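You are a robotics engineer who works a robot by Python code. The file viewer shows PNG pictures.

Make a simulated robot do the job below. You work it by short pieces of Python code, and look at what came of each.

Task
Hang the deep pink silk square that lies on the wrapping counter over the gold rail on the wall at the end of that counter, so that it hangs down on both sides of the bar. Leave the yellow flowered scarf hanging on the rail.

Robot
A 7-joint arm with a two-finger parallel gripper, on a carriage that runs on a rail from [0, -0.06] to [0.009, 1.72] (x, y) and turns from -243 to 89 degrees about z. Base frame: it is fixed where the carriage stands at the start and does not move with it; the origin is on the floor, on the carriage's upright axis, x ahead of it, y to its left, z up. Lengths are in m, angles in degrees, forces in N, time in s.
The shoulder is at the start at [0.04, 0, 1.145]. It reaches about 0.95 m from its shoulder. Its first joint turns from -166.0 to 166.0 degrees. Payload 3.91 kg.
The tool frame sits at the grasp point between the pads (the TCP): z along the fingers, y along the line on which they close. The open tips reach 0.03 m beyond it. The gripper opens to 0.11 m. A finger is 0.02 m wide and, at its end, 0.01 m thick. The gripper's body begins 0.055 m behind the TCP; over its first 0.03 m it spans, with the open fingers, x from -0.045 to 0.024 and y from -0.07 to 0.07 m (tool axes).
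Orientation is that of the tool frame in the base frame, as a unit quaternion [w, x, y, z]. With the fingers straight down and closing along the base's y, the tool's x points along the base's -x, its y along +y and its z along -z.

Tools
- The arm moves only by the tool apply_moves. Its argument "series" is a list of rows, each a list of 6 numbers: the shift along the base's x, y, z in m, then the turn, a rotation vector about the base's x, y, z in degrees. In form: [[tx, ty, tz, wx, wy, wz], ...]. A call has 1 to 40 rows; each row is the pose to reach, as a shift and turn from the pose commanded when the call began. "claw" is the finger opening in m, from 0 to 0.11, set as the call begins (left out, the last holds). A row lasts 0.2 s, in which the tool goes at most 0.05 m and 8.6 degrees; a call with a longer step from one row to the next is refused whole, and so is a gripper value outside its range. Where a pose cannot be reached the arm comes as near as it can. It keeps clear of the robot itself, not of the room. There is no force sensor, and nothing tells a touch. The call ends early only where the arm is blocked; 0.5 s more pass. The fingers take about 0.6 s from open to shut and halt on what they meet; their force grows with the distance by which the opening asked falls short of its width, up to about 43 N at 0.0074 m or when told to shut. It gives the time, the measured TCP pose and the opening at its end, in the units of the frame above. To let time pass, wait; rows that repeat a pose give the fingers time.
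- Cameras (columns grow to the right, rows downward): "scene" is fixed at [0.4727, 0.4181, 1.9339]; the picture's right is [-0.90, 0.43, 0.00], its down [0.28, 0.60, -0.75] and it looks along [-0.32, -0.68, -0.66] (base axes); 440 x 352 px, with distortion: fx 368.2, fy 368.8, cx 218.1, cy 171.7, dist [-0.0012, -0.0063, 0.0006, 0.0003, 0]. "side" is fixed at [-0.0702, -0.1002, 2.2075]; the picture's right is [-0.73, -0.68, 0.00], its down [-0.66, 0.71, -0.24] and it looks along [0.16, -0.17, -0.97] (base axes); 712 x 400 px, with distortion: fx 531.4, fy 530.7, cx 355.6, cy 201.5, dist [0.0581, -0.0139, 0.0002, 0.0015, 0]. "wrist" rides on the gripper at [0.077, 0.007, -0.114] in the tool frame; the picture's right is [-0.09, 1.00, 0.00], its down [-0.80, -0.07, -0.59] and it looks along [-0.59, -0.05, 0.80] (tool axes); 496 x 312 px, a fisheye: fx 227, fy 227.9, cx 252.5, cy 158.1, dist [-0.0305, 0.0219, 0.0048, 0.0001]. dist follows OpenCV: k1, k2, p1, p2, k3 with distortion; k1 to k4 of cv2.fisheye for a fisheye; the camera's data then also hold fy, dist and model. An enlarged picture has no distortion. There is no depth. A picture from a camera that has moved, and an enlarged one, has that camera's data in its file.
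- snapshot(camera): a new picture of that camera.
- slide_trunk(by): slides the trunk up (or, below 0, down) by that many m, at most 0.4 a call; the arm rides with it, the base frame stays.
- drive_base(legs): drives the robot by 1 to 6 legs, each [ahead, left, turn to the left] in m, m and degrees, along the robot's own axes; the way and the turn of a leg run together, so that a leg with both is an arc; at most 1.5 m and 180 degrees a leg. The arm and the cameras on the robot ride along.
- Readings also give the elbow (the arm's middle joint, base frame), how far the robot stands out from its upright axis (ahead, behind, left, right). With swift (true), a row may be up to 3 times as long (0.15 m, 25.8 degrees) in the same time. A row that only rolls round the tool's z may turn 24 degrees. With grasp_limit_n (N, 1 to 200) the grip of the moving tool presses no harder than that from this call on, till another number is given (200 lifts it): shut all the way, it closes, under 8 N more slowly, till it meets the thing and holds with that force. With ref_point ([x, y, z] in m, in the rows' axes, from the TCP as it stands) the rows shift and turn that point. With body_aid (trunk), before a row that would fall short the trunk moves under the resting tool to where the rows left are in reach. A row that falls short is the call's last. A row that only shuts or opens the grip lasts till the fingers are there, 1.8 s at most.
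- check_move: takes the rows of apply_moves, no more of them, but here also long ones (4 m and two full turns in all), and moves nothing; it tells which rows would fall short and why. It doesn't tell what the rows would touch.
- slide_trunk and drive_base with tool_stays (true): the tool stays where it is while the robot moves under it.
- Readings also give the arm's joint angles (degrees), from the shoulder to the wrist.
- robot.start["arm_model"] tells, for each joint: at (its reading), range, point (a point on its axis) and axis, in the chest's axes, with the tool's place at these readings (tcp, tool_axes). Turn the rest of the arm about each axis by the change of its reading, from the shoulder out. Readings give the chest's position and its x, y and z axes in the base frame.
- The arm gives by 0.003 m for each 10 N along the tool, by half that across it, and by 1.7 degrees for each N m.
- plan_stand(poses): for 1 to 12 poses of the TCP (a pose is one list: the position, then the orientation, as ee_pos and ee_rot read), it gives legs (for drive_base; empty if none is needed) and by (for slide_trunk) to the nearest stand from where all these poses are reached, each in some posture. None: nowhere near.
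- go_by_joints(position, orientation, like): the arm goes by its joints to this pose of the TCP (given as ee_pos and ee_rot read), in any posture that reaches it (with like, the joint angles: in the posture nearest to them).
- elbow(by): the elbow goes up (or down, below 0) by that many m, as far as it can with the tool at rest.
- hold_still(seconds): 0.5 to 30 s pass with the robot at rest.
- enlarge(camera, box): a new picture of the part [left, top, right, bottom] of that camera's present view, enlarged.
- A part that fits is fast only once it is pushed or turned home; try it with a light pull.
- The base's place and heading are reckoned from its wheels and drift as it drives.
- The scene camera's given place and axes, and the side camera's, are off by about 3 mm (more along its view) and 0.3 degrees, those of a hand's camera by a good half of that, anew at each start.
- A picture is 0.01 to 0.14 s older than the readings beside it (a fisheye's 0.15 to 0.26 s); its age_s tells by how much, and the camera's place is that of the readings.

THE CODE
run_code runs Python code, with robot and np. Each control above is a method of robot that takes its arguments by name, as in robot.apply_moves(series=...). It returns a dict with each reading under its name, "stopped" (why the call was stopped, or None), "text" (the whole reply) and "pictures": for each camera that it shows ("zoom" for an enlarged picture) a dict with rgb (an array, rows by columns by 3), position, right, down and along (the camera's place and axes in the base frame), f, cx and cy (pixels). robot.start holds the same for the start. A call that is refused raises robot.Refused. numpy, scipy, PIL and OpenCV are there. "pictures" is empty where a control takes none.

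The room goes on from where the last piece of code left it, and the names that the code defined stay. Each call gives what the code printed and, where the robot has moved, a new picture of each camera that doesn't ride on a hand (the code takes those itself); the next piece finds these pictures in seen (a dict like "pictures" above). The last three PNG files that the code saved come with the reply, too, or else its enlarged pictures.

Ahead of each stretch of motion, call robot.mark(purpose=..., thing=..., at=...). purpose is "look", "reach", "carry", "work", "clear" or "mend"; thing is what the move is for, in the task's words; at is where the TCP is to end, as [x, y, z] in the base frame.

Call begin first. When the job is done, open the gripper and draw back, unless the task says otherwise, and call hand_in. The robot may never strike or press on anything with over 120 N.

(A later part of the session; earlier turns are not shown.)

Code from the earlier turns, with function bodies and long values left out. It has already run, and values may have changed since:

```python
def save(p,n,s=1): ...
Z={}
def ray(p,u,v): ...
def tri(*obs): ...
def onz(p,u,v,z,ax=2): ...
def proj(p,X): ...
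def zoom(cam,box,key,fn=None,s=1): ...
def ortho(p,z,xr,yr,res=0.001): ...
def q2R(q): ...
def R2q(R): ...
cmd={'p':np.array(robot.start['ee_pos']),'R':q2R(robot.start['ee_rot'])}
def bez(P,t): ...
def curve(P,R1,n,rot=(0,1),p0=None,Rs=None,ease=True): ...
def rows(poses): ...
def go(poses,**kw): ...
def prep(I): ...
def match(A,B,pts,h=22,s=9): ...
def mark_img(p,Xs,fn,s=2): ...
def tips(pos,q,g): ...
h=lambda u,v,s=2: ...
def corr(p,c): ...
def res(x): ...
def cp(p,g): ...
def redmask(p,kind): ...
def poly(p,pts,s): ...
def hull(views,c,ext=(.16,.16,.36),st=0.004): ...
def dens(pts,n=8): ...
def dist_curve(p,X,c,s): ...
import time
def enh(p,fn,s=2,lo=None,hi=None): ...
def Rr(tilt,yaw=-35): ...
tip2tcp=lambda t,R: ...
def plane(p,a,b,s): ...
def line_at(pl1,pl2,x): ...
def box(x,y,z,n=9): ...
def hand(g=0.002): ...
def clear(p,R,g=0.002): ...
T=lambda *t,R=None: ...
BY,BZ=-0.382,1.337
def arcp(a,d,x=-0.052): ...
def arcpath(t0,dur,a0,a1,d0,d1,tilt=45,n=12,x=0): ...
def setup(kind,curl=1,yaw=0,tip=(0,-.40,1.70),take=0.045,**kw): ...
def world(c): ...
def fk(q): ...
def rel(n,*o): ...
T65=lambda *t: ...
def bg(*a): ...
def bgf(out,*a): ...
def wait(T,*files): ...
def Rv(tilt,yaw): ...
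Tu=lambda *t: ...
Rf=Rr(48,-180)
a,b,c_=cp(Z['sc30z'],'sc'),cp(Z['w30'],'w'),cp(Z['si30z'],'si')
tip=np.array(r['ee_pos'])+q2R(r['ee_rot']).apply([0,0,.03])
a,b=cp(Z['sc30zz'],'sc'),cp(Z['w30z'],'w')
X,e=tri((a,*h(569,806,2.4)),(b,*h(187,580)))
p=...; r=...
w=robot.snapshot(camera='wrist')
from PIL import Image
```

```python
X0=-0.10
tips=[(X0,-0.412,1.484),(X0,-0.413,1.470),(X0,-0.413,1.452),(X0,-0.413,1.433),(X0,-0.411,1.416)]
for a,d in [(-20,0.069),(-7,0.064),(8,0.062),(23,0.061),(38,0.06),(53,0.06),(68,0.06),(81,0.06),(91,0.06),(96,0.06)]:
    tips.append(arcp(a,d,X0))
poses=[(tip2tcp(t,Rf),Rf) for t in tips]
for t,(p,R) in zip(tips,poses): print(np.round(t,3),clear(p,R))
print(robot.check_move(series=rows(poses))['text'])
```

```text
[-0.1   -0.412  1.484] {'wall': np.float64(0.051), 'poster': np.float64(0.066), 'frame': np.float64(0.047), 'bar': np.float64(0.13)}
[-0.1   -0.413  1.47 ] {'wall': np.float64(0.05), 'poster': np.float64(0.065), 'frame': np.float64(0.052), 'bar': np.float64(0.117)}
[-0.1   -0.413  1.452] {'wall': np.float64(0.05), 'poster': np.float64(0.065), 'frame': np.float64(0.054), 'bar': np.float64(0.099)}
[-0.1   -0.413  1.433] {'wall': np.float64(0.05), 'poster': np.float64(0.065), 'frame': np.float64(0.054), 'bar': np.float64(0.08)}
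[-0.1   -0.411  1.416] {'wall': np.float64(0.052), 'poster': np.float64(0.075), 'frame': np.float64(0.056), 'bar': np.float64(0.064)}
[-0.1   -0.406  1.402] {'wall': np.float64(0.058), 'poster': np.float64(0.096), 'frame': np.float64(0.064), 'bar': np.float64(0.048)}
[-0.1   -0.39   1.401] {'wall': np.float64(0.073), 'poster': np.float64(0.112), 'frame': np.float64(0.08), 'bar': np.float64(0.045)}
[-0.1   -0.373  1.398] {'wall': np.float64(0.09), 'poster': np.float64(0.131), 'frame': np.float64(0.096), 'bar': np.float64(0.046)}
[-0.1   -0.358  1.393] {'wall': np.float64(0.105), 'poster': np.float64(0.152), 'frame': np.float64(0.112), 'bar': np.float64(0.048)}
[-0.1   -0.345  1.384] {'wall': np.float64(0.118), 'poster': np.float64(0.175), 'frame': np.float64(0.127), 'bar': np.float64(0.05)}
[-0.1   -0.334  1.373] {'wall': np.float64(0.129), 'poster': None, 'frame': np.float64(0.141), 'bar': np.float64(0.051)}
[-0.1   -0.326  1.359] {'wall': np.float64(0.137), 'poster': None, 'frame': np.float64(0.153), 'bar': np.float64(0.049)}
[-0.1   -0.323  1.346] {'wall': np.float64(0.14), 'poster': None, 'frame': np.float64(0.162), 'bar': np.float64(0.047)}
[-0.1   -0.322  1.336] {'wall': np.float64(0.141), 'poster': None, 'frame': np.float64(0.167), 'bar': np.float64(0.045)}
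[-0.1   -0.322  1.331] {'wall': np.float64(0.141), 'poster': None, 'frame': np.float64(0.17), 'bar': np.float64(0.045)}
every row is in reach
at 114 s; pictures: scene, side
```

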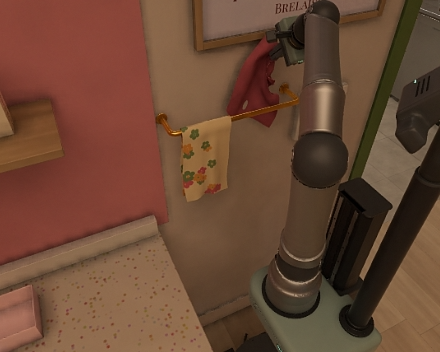

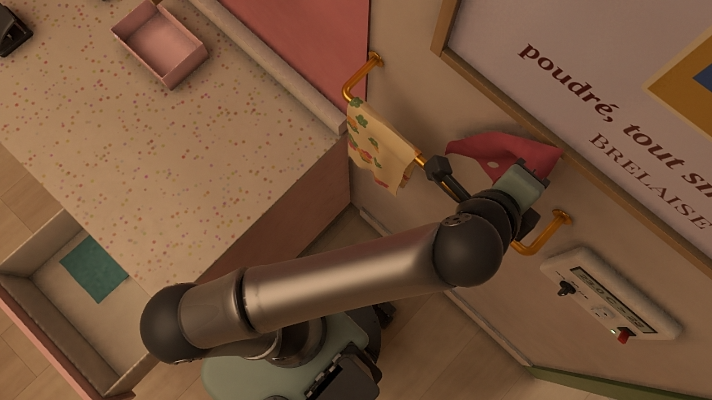

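```python
robot.mark(purpose='carry',thing='deep pink silk square',at=[float(v) for v in poses[-1][0]])
r=go(poses)
tip=np.array(r['ee_pos'])+q2R(r['ee_rot']).apply([0,0,0.03]);print(tip)
zoom('scene',[200,60,330,170],'s1')
zoom('side',[385,145,505,255],'i1')
Z['w1']=robot.snapshot(camera='wrist')['pictures']['wrist']
enh(Z['s1'],'a.png',2);enh(Z['i1'],'b.png',1);enh(Z['w1'],'c.png',2)
```

```text
t: 117.7
ee_pos: [-0.0994, -0.3017, 1.3523]
ee_rot: [0.407, 0.913, -0.001, -0.001]
finger_gap: 0.0017
joint angles: [133.1, -30.4, -0.1, 127.0, 40.1, 51.8, 30.5]
elbow: [0.1483, 0.1167, 1.4923]
joints allow a turn about the tool's z of: [150.0, -150.0]
trunk travel left (down, up): [-0.59, 0.0]
robot x, y, heading: [-0.0022, -0.0002, -0.1]
stands out: [0.226, 0.209, 1.931, 0.33]
chest position: [0.0, -0.0001, 1.1465]
chest axes: [[1.0, 0.0, 0.0], [0.0, 1.0, 0.0], [0.0, 0.0, 1.0]]
stopped None err [ 0.0006 -0.0017  0.0015] [-0.05  0.06 -0.15]
[-0.09947926 -0.3240128   1.33224676]
at 118 s; pictures: scene, side, a.png, b.png, c.png
```

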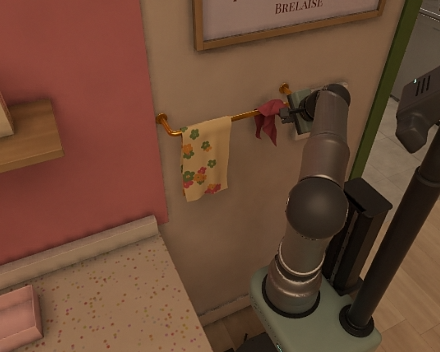

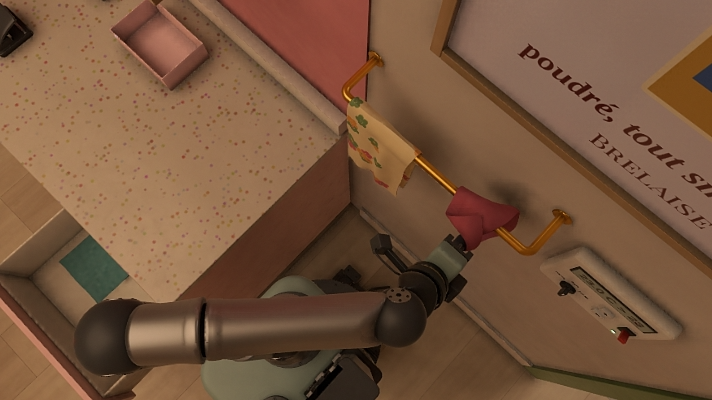

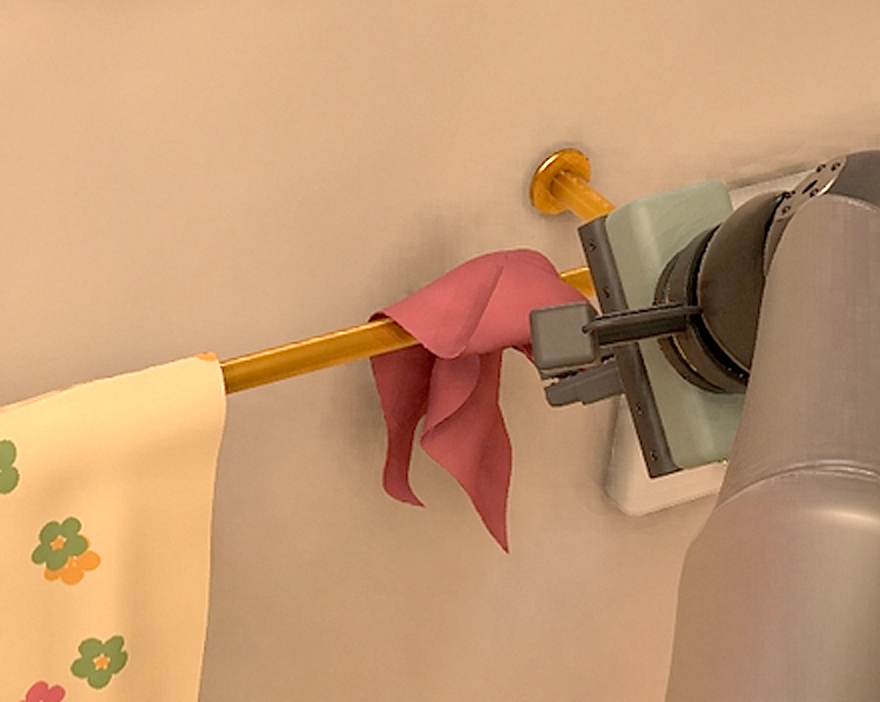

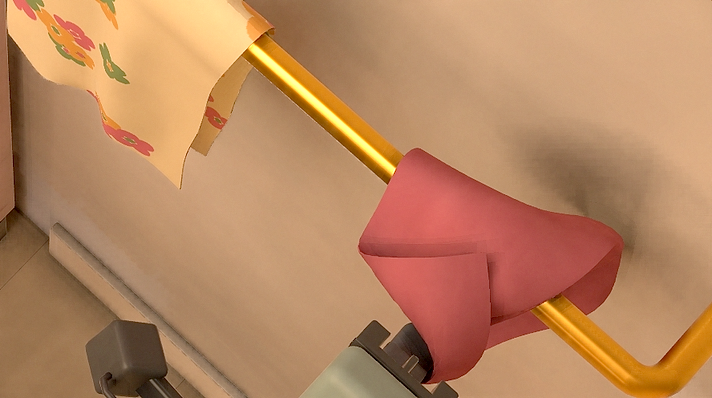

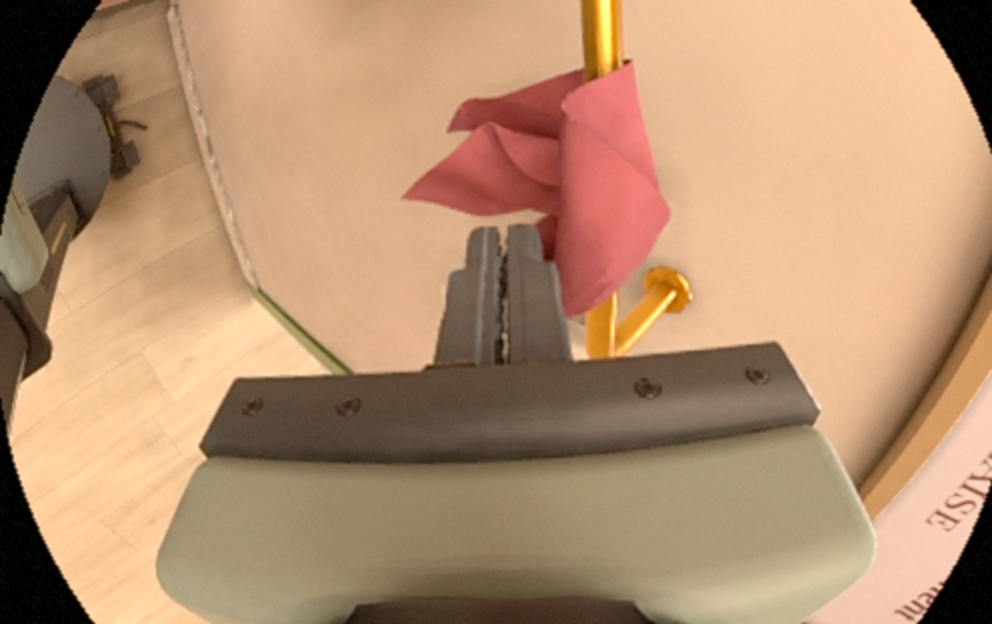

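```python
zoom('wrist',[190,20,370,180],'wz1')
zoom('scene',[245,90,305,150],'sz1')
zoom('side',[435,178,530,262],'iz1')
for k,f in [('wz1','a.png'),('sz1','b.png'),('iz1','c.png')]:
    print(Z[k]['rgb'].shape); enh(Z[k],f,2)
```

```text
(496, 496, 3)
(351, 440, 3)
(398, 712, 3)
at 118 s; pictures: a.png, b.png, c.png
```

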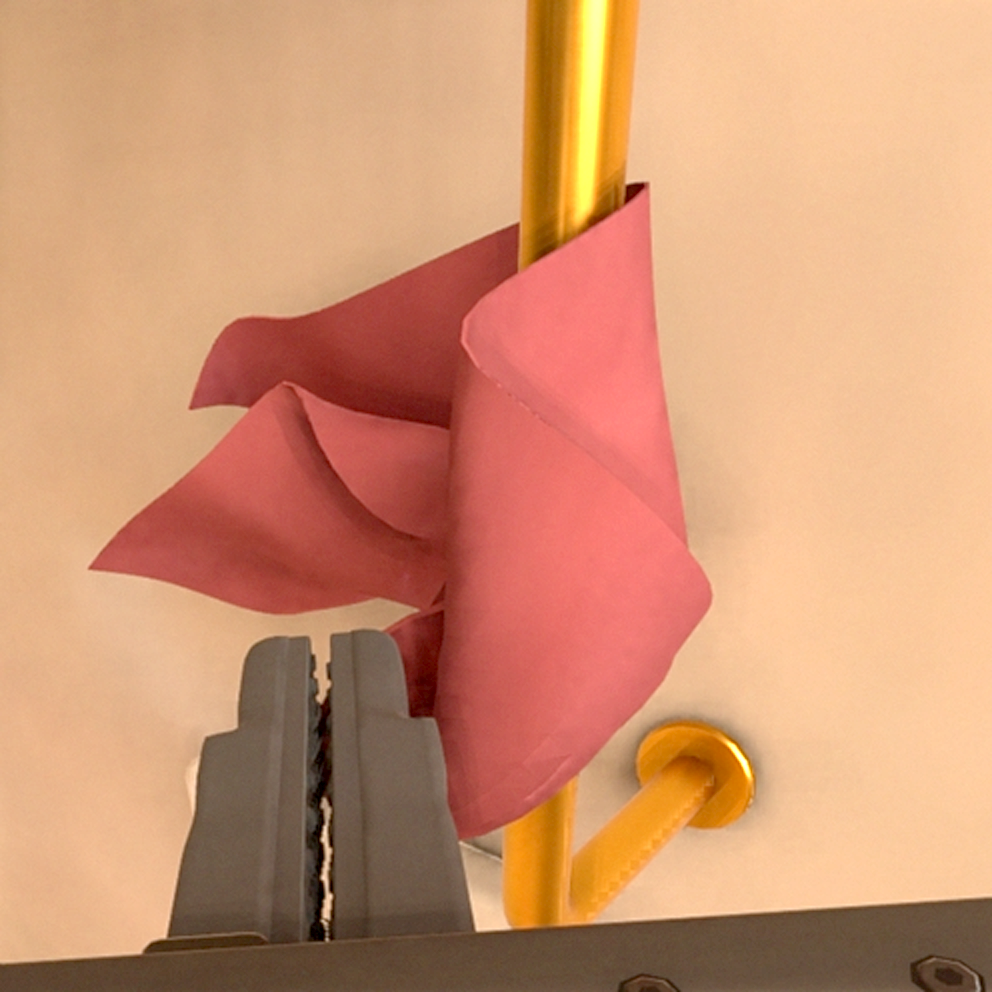

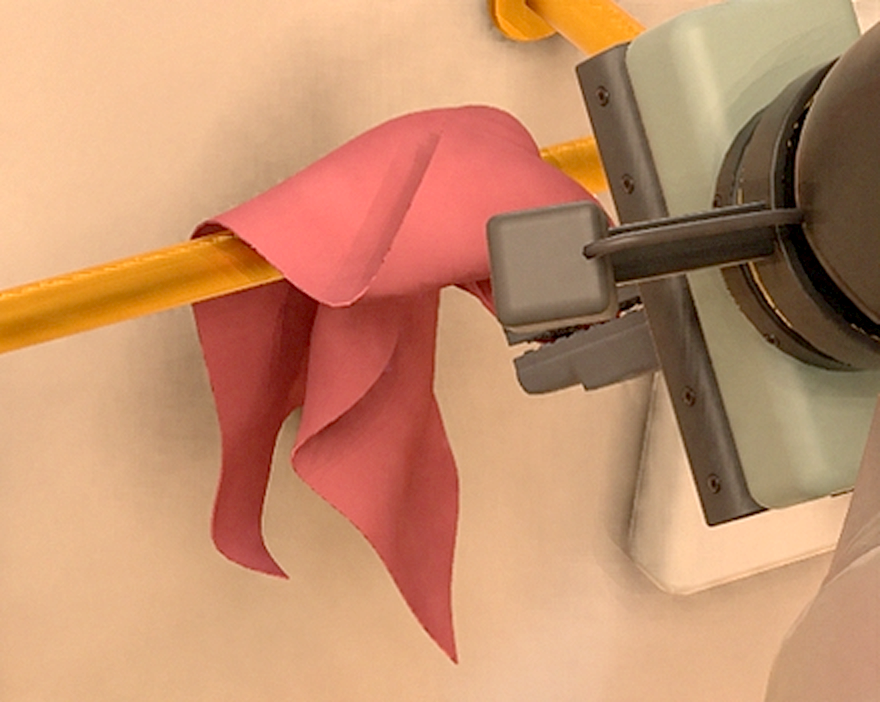

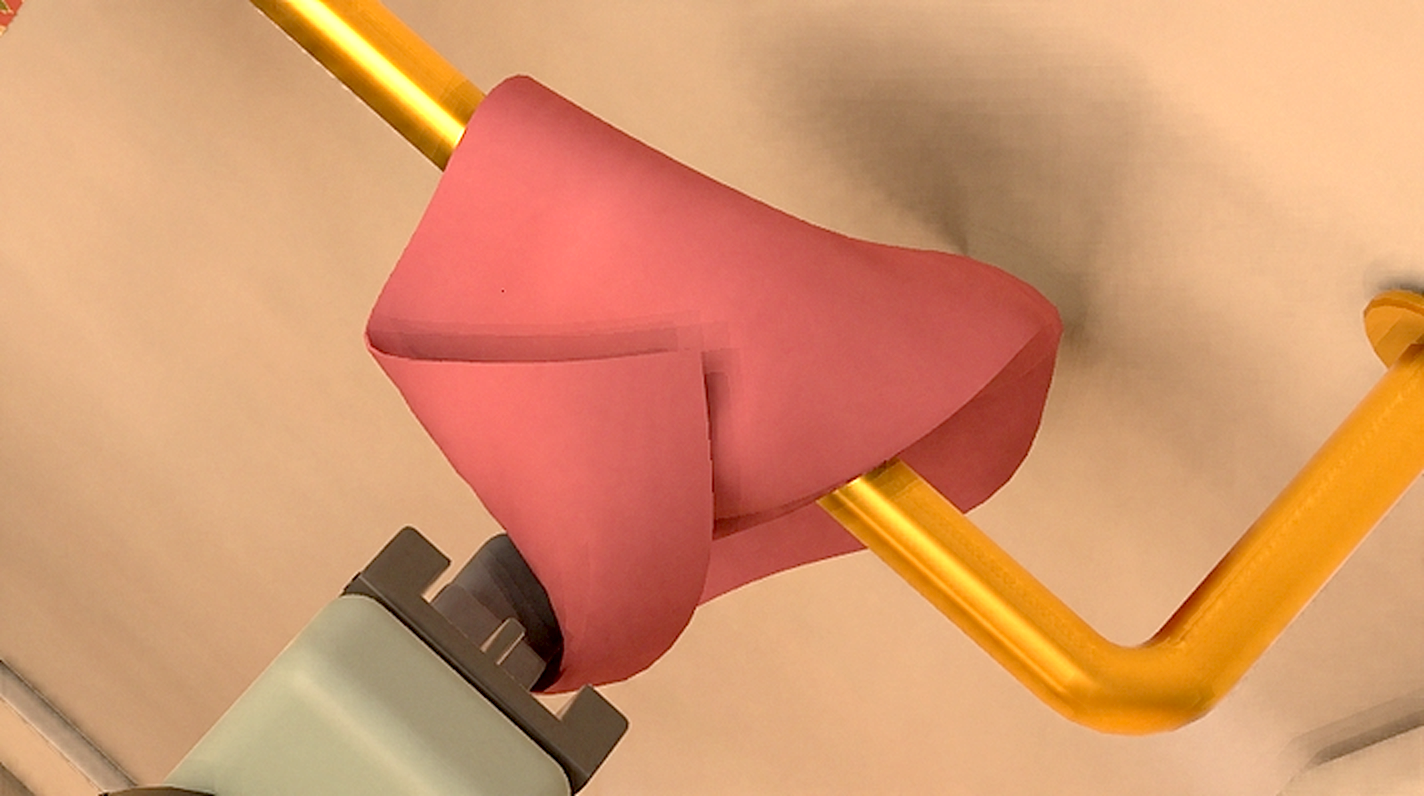

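```python
W=cp(Z['wz1'],'w');S=cp(Z['sz1'],'sc');I=cp(Z['iz1'],'si')
def T(n,*o):
    X,e=tri(*[(p,)+h(u,v) for p,u,v in o]);print(n,X,'rel bar y,z',(X[1:]-[BY,BZ]).round(3),e);return X
B=T('B',(S,288,577),(W,190,408))
D=T('D',(S,457,662),(W,90,568))
K=T('kink',(S,293,462),(W,288,383))
A=T('A',(S,441,131),(I,701,350))
A=T('A3',(S,441,131),(I,701,350),(W,690,548))
F=T('fold',(S,335,305),(I,367,342),(W,465,330))
E=T('edge top',(S,195,232),(I,520,76),(W,648,184))
for n,X in [('B',B),('D',D),('K',K),('A',A),('F',F),('E',E),('tip',tip),('tcp',np.array(r['ee_pos']))]:
    print(n,[ (proj(p,X)*2).round() for p in (S,I,W)])
print('bar at -x edge',onz(I,*h(865,475),1.345), 'far bulge',onz(I,*h(1058,322),1.33),onz(I,*h(1058,322),1.35))
print('AB front',np.linalg.norm(A-F)+np.linalg.norm(F-E),'back',np.linalg.norm(E-B))
```

```text
B [-0.0892 -0.4116  1.2017] rel bar y,z [-0.03  -0.135] [0.0002, 0.0002]
D [-0.1303 -0.3825  1.1779] rel bar y,z [-0.001 -0.159] [0.0002, 0.0002]
kink [-0.075  -0.3945  1.2572] rel bar y,z [-0.013 -0.08 ] [0.0006, 0.0006]
A [-0.0933 -0.3694  1.3684] rel bar y,z [0.013 0.031] [0.0002, 0.0002]
A3 [-0.0908 -0.3704  1.3676] rel bar y,z [0.012 0.031] [0.0029, 0.0024, 0.0052]
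fold [-0.0488 -0.3393  1.3462] rel bar y,z [0.043 0.009] [0.0021, 0.002, 0.0005]
edge top [-0.0383 -0.3943  1.3412] rel bar y,z [-0.012  0.004] [0.0015, 0.0002, 0.0014]
B [array([288., 577.]), array([634., 362.]), array([190., 407.])]
D [array([457., 662.]), array([671., 620.]), array([ 90., 567.])]
K [array([291., 460.]), array([582., 316.]), array([285., 384.])]
A [array([429., 134.]), array([692., 338.]), array([686., 581.])]
F [array([342., 306.]), array([367., 330.]), array([462., 326.])]
E [array([194., 226.]), array([520.,  77.]), array([639., 181.])]
tip [array([542., 335.]), array([515., 602.]), array([337., 689.])]
tcp [array([602., 312.]), array([452., 676.]), array([340., 794.])]
bar at -x edge [-0.1289 -0.3795  1.345 ] far bulge [-0.1373 -0.4294  1.33  ] [-0.1358 -0.4219  1.35  ]
AB front 0.11268883768155853 back 0.1495003344477864
at 118 s; pictures: none, as the robot has not moved
```

```python
import types
fs=[k for k,v in globals().items() if isinstance(v,(types.FunctionType,type))]
print(fs)
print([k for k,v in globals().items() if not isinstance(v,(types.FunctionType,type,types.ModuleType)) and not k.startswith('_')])
import os
print(os.listdir('.'), os.cpu_count())
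import shutil
print(shutil.which('gcc'),shutil.which('cc'))
```

```text
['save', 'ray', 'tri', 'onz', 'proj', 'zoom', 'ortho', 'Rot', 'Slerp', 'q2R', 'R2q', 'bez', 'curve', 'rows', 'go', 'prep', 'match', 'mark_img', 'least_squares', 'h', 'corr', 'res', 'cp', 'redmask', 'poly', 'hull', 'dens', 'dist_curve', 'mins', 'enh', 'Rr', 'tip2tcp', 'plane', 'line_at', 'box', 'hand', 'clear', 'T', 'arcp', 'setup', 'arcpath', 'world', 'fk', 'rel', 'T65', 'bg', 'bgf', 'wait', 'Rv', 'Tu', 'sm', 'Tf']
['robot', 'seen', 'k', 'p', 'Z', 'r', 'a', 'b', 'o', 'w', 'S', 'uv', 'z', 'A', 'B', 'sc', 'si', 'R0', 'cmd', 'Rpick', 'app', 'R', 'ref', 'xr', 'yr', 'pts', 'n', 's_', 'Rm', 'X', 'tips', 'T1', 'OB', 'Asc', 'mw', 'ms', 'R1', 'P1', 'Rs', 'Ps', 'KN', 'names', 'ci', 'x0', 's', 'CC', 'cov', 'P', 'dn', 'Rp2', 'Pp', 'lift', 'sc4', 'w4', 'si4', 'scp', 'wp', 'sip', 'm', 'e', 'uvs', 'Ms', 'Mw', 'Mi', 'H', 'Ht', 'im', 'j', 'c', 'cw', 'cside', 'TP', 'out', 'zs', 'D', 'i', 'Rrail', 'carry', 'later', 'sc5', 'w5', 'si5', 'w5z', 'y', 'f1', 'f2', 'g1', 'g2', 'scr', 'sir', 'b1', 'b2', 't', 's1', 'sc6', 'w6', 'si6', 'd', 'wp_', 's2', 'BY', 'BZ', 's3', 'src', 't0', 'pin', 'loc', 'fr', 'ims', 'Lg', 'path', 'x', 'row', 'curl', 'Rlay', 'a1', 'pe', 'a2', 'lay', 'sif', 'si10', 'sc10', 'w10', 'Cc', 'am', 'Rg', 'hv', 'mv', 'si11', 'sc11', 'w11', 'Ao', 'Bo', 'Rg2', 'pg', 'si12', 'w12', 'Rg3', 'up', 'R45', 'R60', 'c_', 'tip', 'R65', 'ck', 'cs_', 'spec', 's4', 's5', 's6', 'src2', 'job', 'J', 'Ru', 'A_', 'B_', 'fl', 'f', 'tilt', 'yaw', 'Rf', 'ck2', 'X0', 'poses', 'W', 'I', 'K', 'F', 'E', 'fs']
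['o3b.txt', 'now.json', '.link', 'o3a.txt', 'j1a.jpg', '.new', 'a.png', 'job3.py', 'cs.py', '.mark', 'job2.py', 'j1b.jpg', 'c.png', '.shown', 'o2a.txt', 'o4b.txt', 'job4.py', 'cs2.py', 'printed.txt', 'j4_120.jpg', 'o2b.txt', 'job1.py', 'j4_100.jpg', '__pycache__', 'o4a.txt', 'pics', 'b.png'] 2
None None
at 118 s; pictures: none, as the robot has not moved
```

```python
def trace(name,p1,c1,p2,c2,p3=None,n=3):
    c1=dens(c1,n);c2=dens(c2,12);out=[]
    for u,v in c1:
        best=None
        for a,b in c2:
            X,e=tri((p1,)+h(u,v),(p2,)+h(a,b))
            if best is None or e[0]<best[1]:best=(X,e[0],a,b)
        out.append(best)
    L=0;print(name)
    for i,(X,e,a,b) in enumerate(out):
        if i:L+=np.linalg.norm(X-out[i-1][0])
        if i%n==0:print('  ',c1[i].round(),(round(a),round(b)),(X-[0,BY,BZ]).round(3),e,'L',round(L,3), (proj(p3,X)*2).round() if p3 else '')
    return np.array([o[0] for o in out])
e1=trace('D-K-up',S,[(457,662),(400,578),(360,520),(293,462),(330,425),(365,390),(390,365),(401,315)],W,[(90,568),(150,505),(215,463),(288,383),(305,425),(320,460),(350,500),(390,528),(420,538),(445,541)],I)
e2=trace('D right',S,[(457,662),(457,560),(457,470),(447,425),(435,395),(437,340),(440,290)],W,[(90,568),(170,585),(275,613),(340,605),(385,597),(420,610),(445,585)],I)
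e2b=trace('D right / side',S,[(457,662),(457,560),(457,470),(447,425),(435,395),(437,340),(440,290)],I,[(671,620),(700,603),(780,570),(865,550),(965,513),(1020,470),(1045,400),(1058,322)],W)
e3=trace('AB back',S,[(288,577),(250,565),(213,540),(220,460),(205,370),(192,305)],W,[(190,408),(205,360),(240,320),(310,316),(420,270),(520,224)],I)
e4=trace('top layer -x boundary',I,[(715,535),(830,490),(930,430),(1000,360),(1058,322)],S,[(330,155),(400,120),(440,108),(480,105),(520,120),(542,150),(570,180),(600,203)],W)
```

```text
D-K-up
   [457. 662.] (90, 568) [-0.13  -0.001 -0.159] 0.0002 L 0 [671. 620.]
   [400. 578.] (150, 505) [-0.104  0.004 -0.118] 0.0 L 0.049 [601. 512.]
   [360. 520.] (210, 466) [-0.093 -0.003 -0.1  ] 0.0003 L 0.071 [602. 434.]
   [293. 462.] (282, 390) [-0.076 -0.014 -0.082] 0.0004 L 0.098 [590. 319.]
   [330. 425.] (328, 470) [-0.102 -0.036 -0.091] 0.0001 L 0.169 [755. 337.]
   [365. 390.] (350, 500) [-0.103 -0.022 -0.071] 0.0001 L 0.193 [735. 369.]
   [390. 365.] (367, 512) [-0.096 -0.002 -0.049] 0.0001 L 0.224 [667. 396.]
   [401. 315.] (422, 538) [-0.103 -0.008 -0.038] 0.0 L 0.243 [727. 383.]
D right
   [457. 662.] (97, 569) [-0.134 -0.005 -0.163] 0.0001 L 0 [693. 617.]
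   [457. 560.] (188, 590) [-0.14  -0.02  -0.139] 0.0002 L 0.031 [792. 568.]
   [457. 470.] (280, 612) [-0.16  -0.052 -0.134] 0.0002 L 0.071 [974. 513.]
   [447. 425.] (318, 608) [-0.154 -0.053 -0.116] 0.0003 L 0.092 [978. 477.]
   [435. 395.] (344, 604) [-0.153 -0.058 -0.109] 0.0003 L 0.105 [1000.  448.]
   [437. 340.] (388, 598) [-0.132 -0.031 -0.068] 0.0001 L 0.158 [885. 432.]
   [440. 290.] (441, 589) [-0.111 -0.004 -0.03 ] 0.0 L 0.224 [756. 422.]
D right / side
   [457. 662.] (671, 620) [-0.13  -0.001 -0.159] 0.0 L 0 [ 90. 567.]
   [457. 560.] (787, 568) [-0.139 -0.019 -0.138] 0.0001 L 0.03 [187. 588.]
   [457. 470.] (957, 516) [-0.157 -0.048 -0.131] 0.0 L 0.067 [277. 612.]
   [447. 425.] (1011, 477) [-0.159 -0.059 -0.122] 0.0 L 0.081 [319. 612.]
   [435. 395.] (1028, 447) [-0.157 -0.064 -0.114] 0.0001 L 0.092 [346. 606.]
   [437. 340.] (1037, 423) [-0.153 -0.061 -0.092] 0.0002 L 0.114 [392. 613.]
   [440. 290.] (1045, 400) [-0.15  -0.058 -0.073] 0.0001 L 0.134 [437. 620.]
AB back
   [288. 577.] (190, 408) [-0.089 -0.03  -0.135] 0.0002 L 0 [634. 362.]
   [250. 565.] (205, 360) [-0.077 -0.031 -0.128] 0.0 L 0.014 [599. 309.]
   [213. 540.] (237, 323) [-0.069 -0.039 -0.122] 0.0001 L 0.027 [603. 248.]
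   [220. 460.] (310, 316) [-0.065 -0.033 -0.089] 0.0 L 0.061 [599. 219.]
   [205. 370.] (411, 274) [-0.054 -0.028 -0.054] 0.0002 L 0.099 [579. 158.]
   [192. 305.] (503, 232) [-0.046 -0.024 -0.029] 0.0001 L 0.125 [561. 109.]
top layer -x boundary
   [715. 535.] (558, 168) [-0.116  0.034  0.026] 0.0002 L 0 [582. 764.]
   [830. 490.] (540, 148) [-0.126  0.012  0.018] 0.0 L 0.026 [598. 742.]
   [930. 430.] (513, 118) [-0.132 -0.01   0.014] 0.0 L 0.048 [630. 717.]
   [1000.  360.] (473, 106) [-0.133 -0.03   0.006] 0.0001 L 0.07 [643. 675.]
   [1058.  322.] (447, 108) [-0.137 -0.046 -0.004] 0.0002 L 0.09 [635. 650.]
at 118 s; pictures: none, as the robot has not moved
```

```python
tips=[arcp(a,d,X0) for a,d in [(100,0.061),(107,0.063),(115,0.066),(122,0.069),(128,0.072),(132,0.074),(134,0.075)]]
poses=[(tip2tcp(t,Rf),Rf) for t in tips]
print(clear(*poses[-1]))
robot.mark(purpose='carry',thing='deep pink silk square',at=[float(v) for v in poses[-1][0]])
r=go(poses)
tip=np.array(r['ee_pos'])+q2R(r['ee_rot']).apply([0,0,0.03]);print(tip-[0,BY,BZ])
zoom('wrist',[190,20,400,200],'wz2')
zoom('scene',[245,90,305,150],'sz2')
zoom('side',[435,178,530,262],'iz2')
for k,f in [('wz2','a.png'),('sz2','b.png'),('iz2','c.png')]:
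    print(Z[k]['rgb'].shape); enh(Z[k],f,2)
```

```text
{'wall': np.float64(0.135), 'poster': None, 'frame': np.float64(0.193), 'bar': np.float64(0.058)}
t: 120.2
ee_pos: [-0.0988, -0.3055, 1.3057]
ee_rot: [0.407, 0.913, -0.001, -0.001]
finger_gap: 0.0017
joint angles: [131.2, -29.0, -0.5, 133.6, 43.9, 44.9, 24.9]
elbow: [0.1413, 0.1123, 1.4965]
joints allow a turn about the tool's z of: [160.0, -150.0]
trunk travel left (down, up): [-0.59, 0.0]
robot x, y, heading: [-0.0022, -0.0002, -0.1]
stands out: [0.216, 0.209, 1.931, 0.336]
chest position: [0.0, -0.0001, 1.1464]
chest axes: [[1.0, 0.0, 0.0], [0.0, 1.0, 0.0], [0.0, 0.0, 1.0]]
stopped None err [0.0012 0.0003 0.0007] [-0.05  0.06 -0.15]
[-0.09887926  0.0541872  -0.05135324]
(496, 496, 3)
(351, 440, 3)
(398, 712, 3)
at 121 s; pictures: scene, side, a.png, b.png, c.png
```

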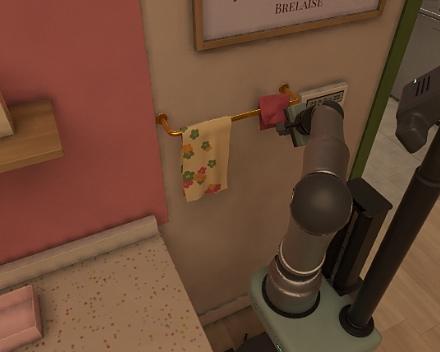

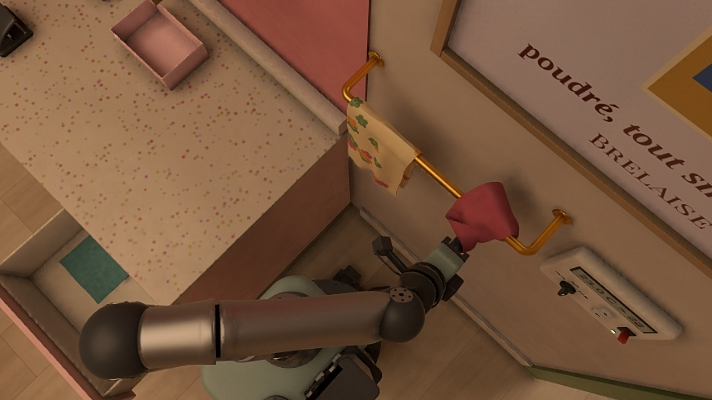

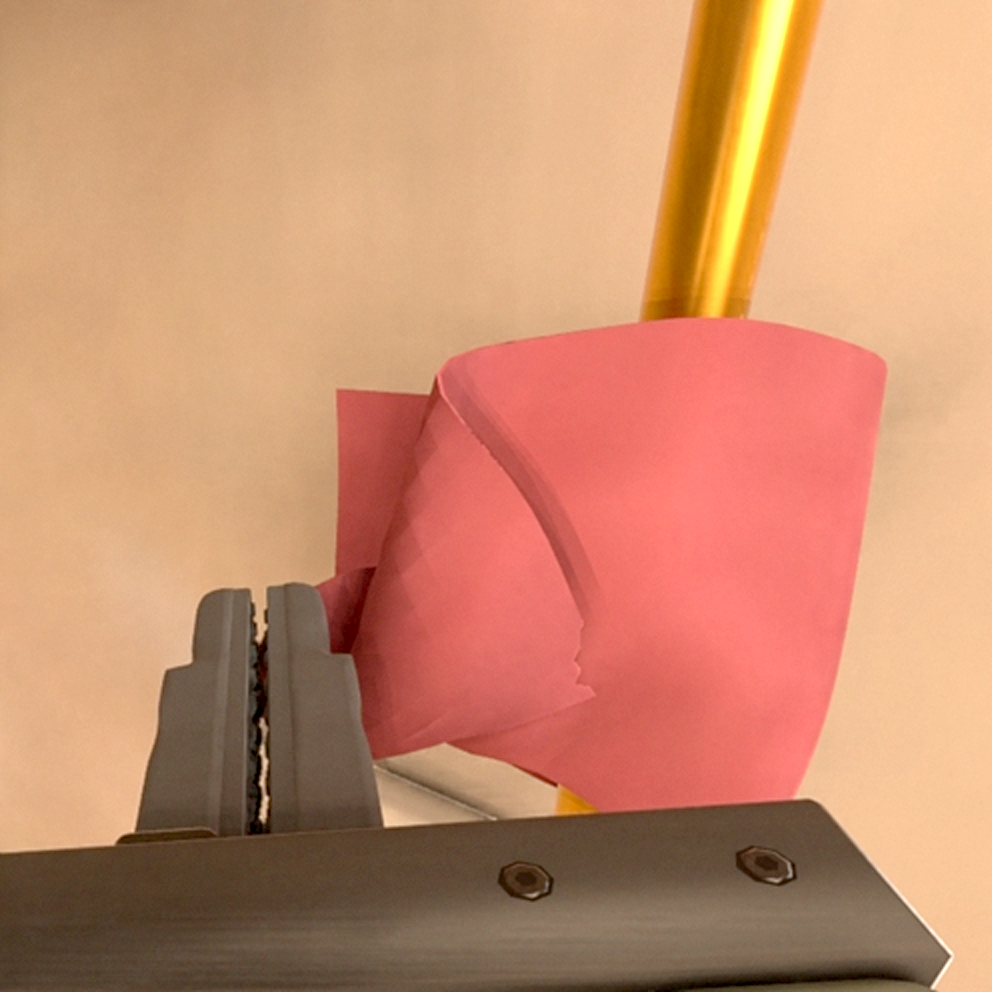

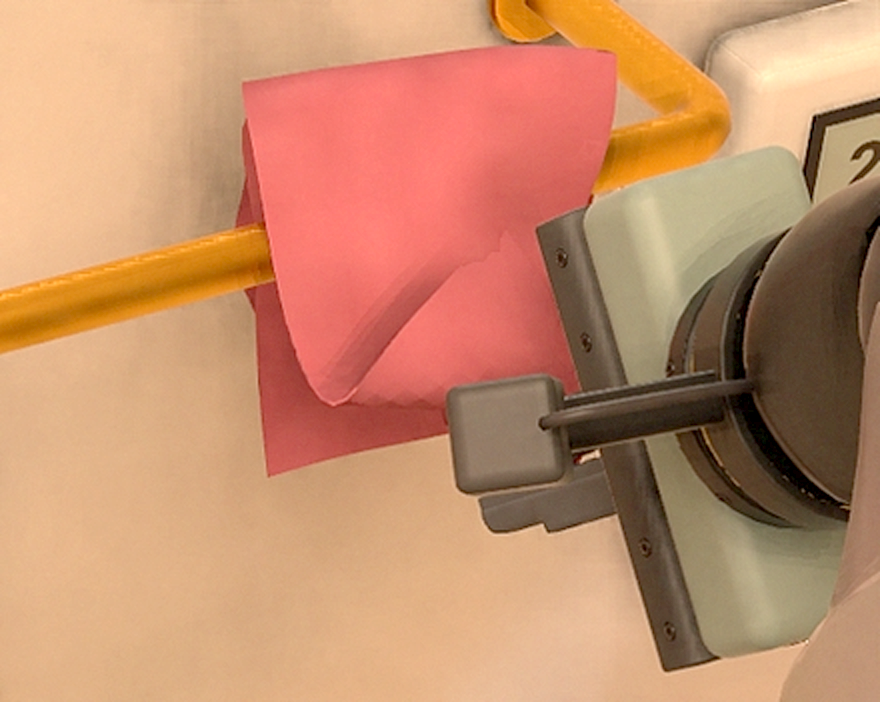

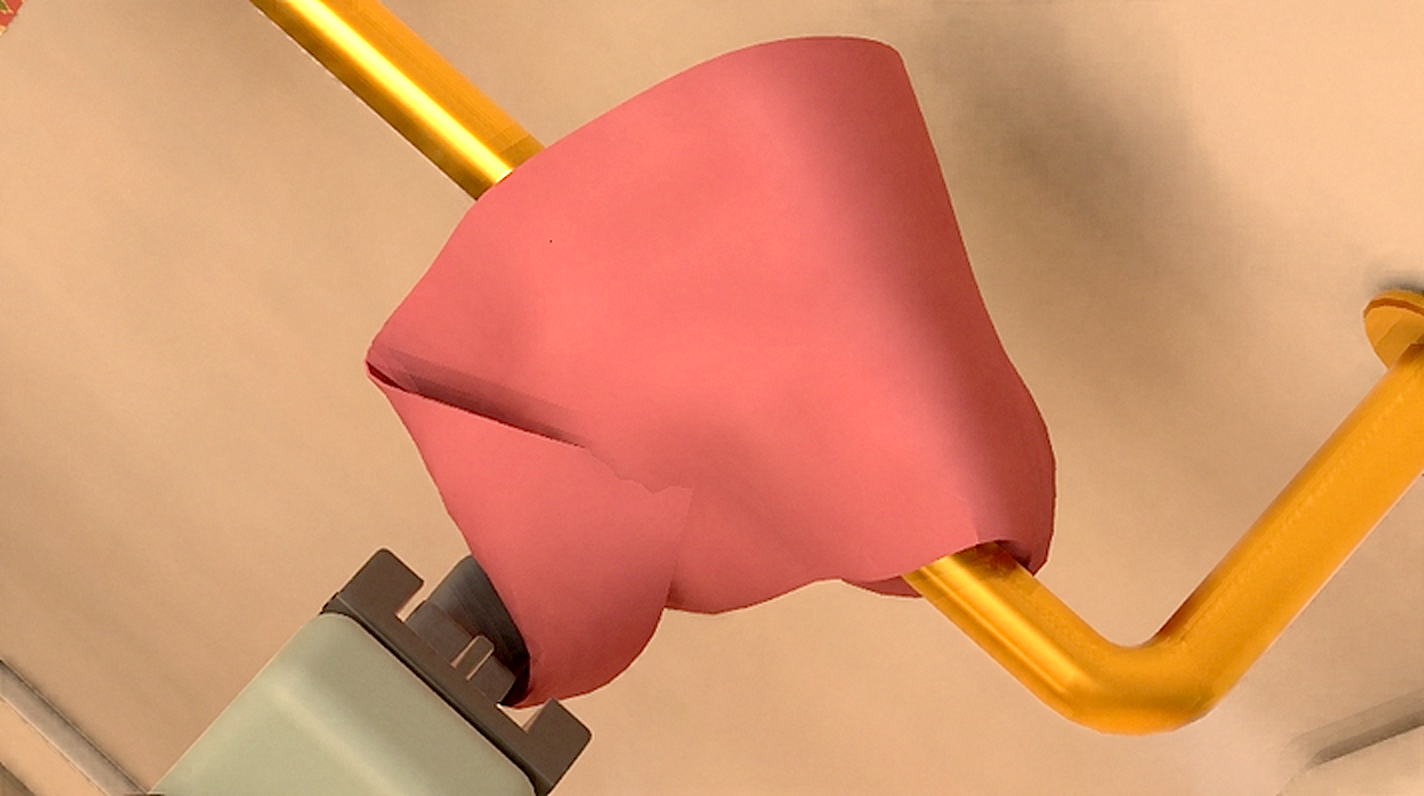

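```python
r2=robot.hold_still(seconds=1.5)
zoom('wrist',[190,20,400,200],'wz3')
zoom('scene',[245,85,305,145],'sz3')
zoom('side',[435,172,530,256],'iz3')
for k,f in [('wz3','a.png'),('sz3','b.png'),('iz3','c.png')]:
    print(Z[k]['rgb'].shape); enh(Z[k],f,2)
```

```text
(496, 496, 3)
(351, 440, 3)
(398, 712, 3)
at 122 s; pictures: scene, side, a.png, b.png, c.png
```

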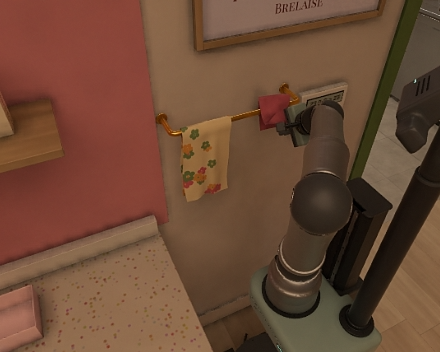

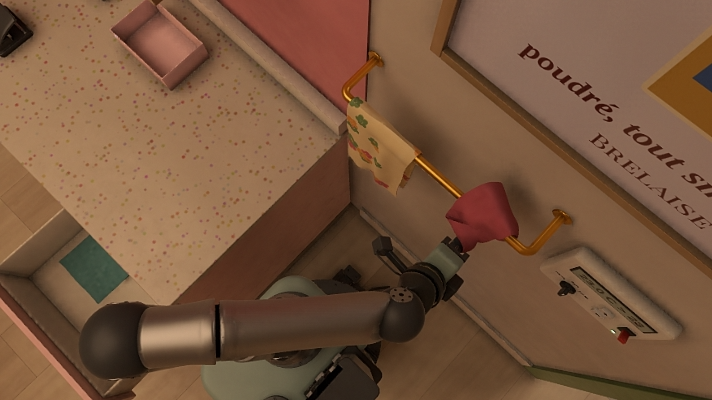

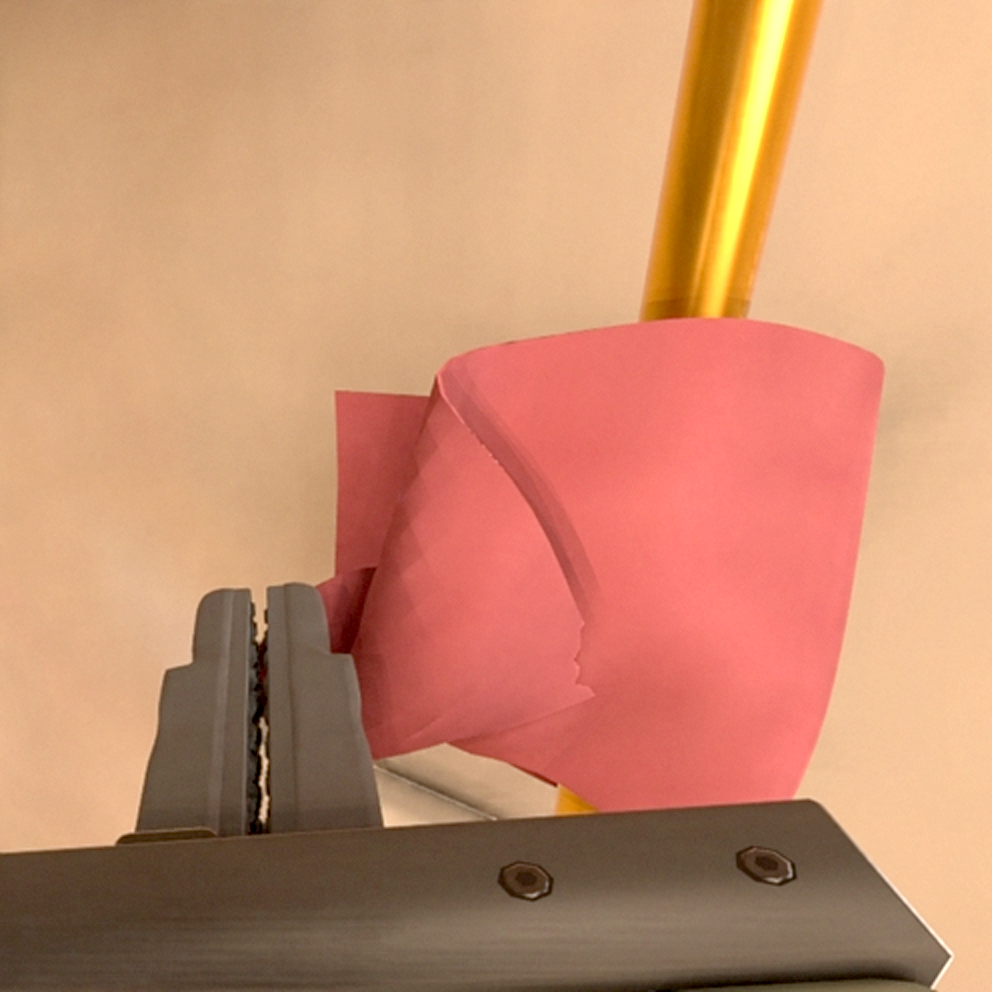

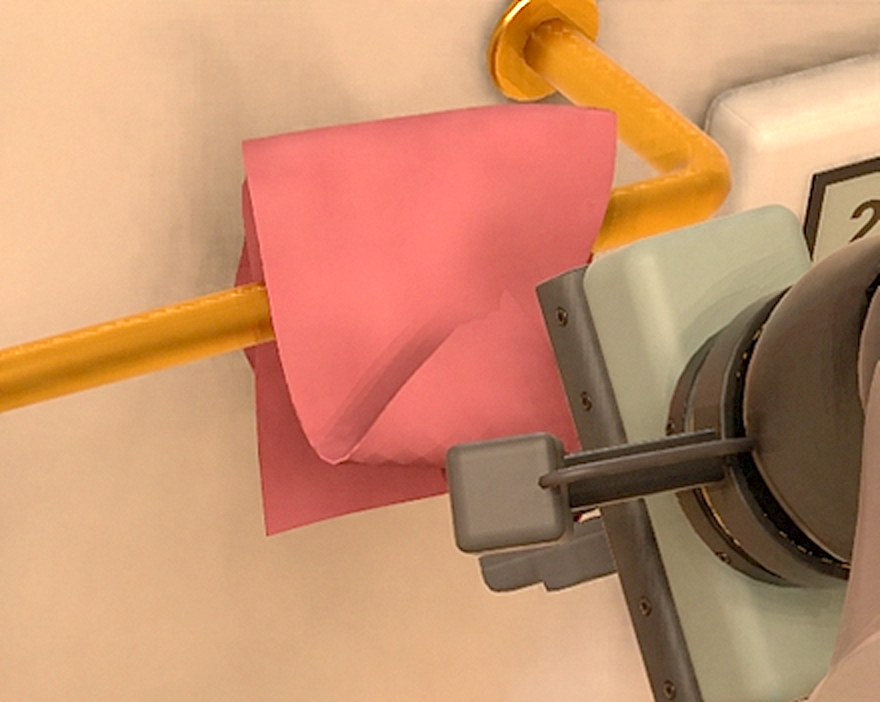

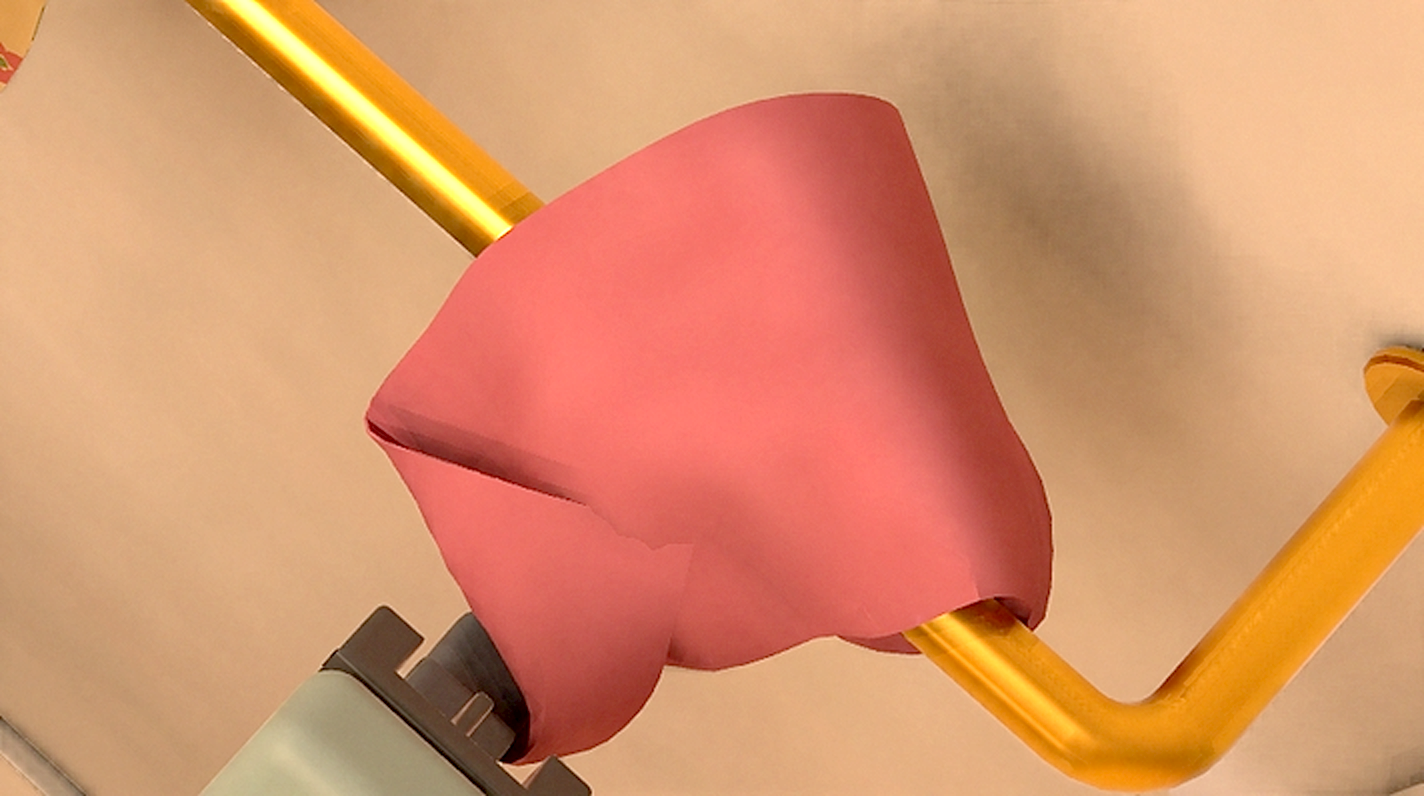

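```python
W=cp(Z['wz3'],'w');S=cp(Z['sz3'],'sc');I=cp(Z['iz3'],'si')
B=T('corner',(S,267,535),(W,336,391))
A=T('A',(S,505,291),(I,693,544),(W,595,693))
F=T('fold',(S,335,462),(I,367,425),(W,440,378))
E=T('top of AB',(S,243,141),(W,883,362))
for n,X in [('B',B),('A',A),('F',F),('E',E),('tip',tip),('tcp',np.array(r['ee_pos']))]:
    print(n,[ (proj(p,X)*2).round() for p in (S,I,W)])
e1=trace('AB front/top',I,[(367,425),(420,330),(480,255),(545,203),(680,130),(750,103),(810,93),(880,98),(900,115)],S,[(335,462),(315,440),(300,410),(275,330),(260,240),(250,180),(243,141)],W)
e1b=trace('AB front/top W',I,[(367,425),(420,330),(480,255),(545,203),(680,130),(750,103),(810,93),(880,98),(900,115)],W,[(440,378),(450,360),(470,350),(600,325),(720,318),(820,338),(883,362)],S)
e2=trace('tail hem',S,[(267,535),(350,513),(445,493)],W,[(336,391),(338,480),(337,572),(337,700)],I)
e3=trace('tail side',S,[(267,535),(260,450),(255,375)],W,[(336,391),(430,397),(600,408),(700,415)],I)
e4=trace('-x boundary',I,[(670,665),(715,670),(770,657),(830,635),(905,633),(950,610),(1000,597),(1030,605),(1032,627)],S,[(616,112),(612,170),(603,220),(590,260),(570,320),(550,380)],W)
e5=trace('ridge',I,[(900,115),(935,210),(970,330),(1005,410),(1045,490),(1052,550),(1045,610)],S,[(243,141),(350,123),(450,110),(510,105),(570,106),(616,112)],W)
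```

```text
corner [-0.0761 -0.4076  1.2432] rel bar y,z [-0.026 -0.094] [0.0, 0.0]
A [-0.1092 -0.3581  1.341 ] rel bar y,z [0.024 0.004] [0.0003, 0.0007, 0.0008]
fold [-0.0529 -0.3431  1.3139] rel bar y,z [ 0.039 -0.023] [0.0008, 0.0004, 0.001]
top of AB [-0.0659 -0.422   1.3608] rel bar y,z [-0.04   0.024] [0.0012, 0.0012]
B [array([266., 535.]), array([615., 344.]), array([335., 390.])]
A [array([505., 290.]), array([693., 547.]), array([596., 688.])]
F [array([337., 461.]), array([369., 425.]), array([438., 371.])]
E [array([239., 144.]), array([765.,  97.]), array([885., 368.])]
tip [array([511., 539.]), array([478., 682.]), array([263., 629.])]
tcp [array([568., 520.]), array([417., 754.]), array([264., 714.])]
AB front/top
   [367. 425.] (335, 462) [-0.052  0.039 -0.023] 0.0003 L 0 [438. 366.]
   [420. 330.] (294, 390) [-0.048  0.023 -0.01 ] 0.0002 L 0.022 [572. 320.]
   [480. 255.] (272, 315) [-0.048  0.01   0.005] 0.0002 L 0.042 [709. 304.]
   [545. 203.] (261, 248) [-0.05  -0.001  0.018] 0.0 L 0.059 [823. 310.]
   [680. 130.] (248, 167) [-0.059 -0.024  0.027] 0.0001 L 0.086 [904. 345.]
   [750. 103.] (244, 144) [-0.065 -0.036  0.026] 0.0001 L 0.1 [897. 366.]
   [810.  93.] (243, 141) [-0.071 -0.047  0.02 ] 0.0003 L 0.114 [858. 387.]
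   [880.  98.] (245, 154) [-0.081 -0.06   0.006] 0.0001 L 0.135 [788. 414.]
   [900. 115.] (249, 177) [-0.086 -0.065 -0.004] 0.0 L 0.147 [739. 426.]
AB front/top W
   [367. 425.] (444, 370) [-0.053  0.039 -0.022] 0.0 L 0 [338. 459.]
   [420. 330.] (600, 325) [-0.048  0.024 -0.005] 0.0 L 0.026 [299. 376.]
   [480. 255.] (720, 318) [-0.048  0.011  0.008] 0.0009 L 0.048 [275. 308.]
   [545. 203.] (720, 318) [-0.051 -0.006  0.003] 0.0013 L 0.065 [250. 289.]
   [680. 130.] (700, 319) [-0.058 -0.037 -0.01 ] 0.0 L 0.101 [210. 266.]
   [750. 103.] (610, 324) [-0.064 -0.06  -0.036] 0.0 L 0.194 [180. 307.]
   [810.  93.] (546, 335) [-0.071 -0.079 -0.061] 0.0 L 0.226 [163. 344.]
   [880.  98.] (465, 352) [-0.082 -0.102 -0.1  ] 0.0001 L 0.273 [148. 408.]
   [900. 115.] (447, 366) [-0.087 -0.106 -0.108] 0.0001 L 0.284 [156. 423.]
tail hem
   [267. 535.] (336, 391) [-0.076 -0.026 -0.094] 0.0 L 0 [615. 344.]
   [350. 513.] (338, 488) [-0.101 -0.023 -0.092] 0.0 L 0.028 [706. 438.]
   [445. 493.] (337, 572) [-0.106  0.013 -0.065] 0.0002 L 0.077 [638. 562.]
tail side
   [267. 535.] (336, 391) [-0.076 -0.026 -0.094] 0.0 L 0 [615. 344.]
   [260. 450.] (422, 396) [-0.078 -0.037 -0.073] 0.0004 L 0.023 [683. 288.]
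   [255. 375.] (501, 402) [-0.081 -0.046 -0.056] 0.0007 L 0.046 [745. 239.]
-x boundary
   [670. 665.] (603, 220) [-0.117  0.051  0.037] 0.001 L 0 [726. 879.]
   [715. 670.] (603, 220) [-0.123  0.044  0.032] 0.0017 L 0.01 [695. 867.]
   [770. 657.] (603, 220) [-0.129  0.035  0.025] 0.0009 L 0.024 [668. 847.]
   [830. 635.] (609, 187) [-0.134  0.027  0.03 ] 0.0 L 0.04 [702. 853.]
   [905. 633.] (607, 199) [-0.145  0.014  0.016] 0.0 L 0.062 [646. 826.]
   [950. 610.] (615, 131) [-0.146  0.012  0.034] 0.0001 L 0.08 [742. 861.]
   [1000.  597.] (616, 112) [-0.151  0.005  0.035] 0.0001 L 0.089 [751. 860.]
   [1030.  605.] (614, 136) [-0.157 -0.002  0.024] 0.0 L 0.104 [696. 839.]
   [1032.  627.] (604, 212) [-0.162 -0.008 -0.004] 0.0 L 0.133 [586. 797.]
ridge
   [900. 115.] (261, 138) [-0.085 -0.059  0.011] 0.0004 L 0 [803. 438.]
   [935. 210.] (341, 124) [-0.101 -0.047  0.018] 0.0004 L 0.021 [799. 531.]
   [970. 330.] (425, 113) [-0.118 -0.032  0.024] 0.0004 L 0.045 [788. 634.]
   [1005.  410.] (490, 107) [-0.132 -0.024  0.027] 0.0002 L 0.061 [775. 708.]
   [1045.  490.] (545, 106) [-0.145 -0.018  0.027] 0.0001 L 0.076 [749. 770.]
   [1052.  550.] (585, 108) [-0.153 -0.01   0.028] 0.0001 L 0.087 [736. 815.]
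   [1045.  610.] (616, 112) [-0.157 -0.002  0.03 ] 0.0012 L 0.096 [726. 855.]
at 122 s; pictures: none, as the robot has not moved
```

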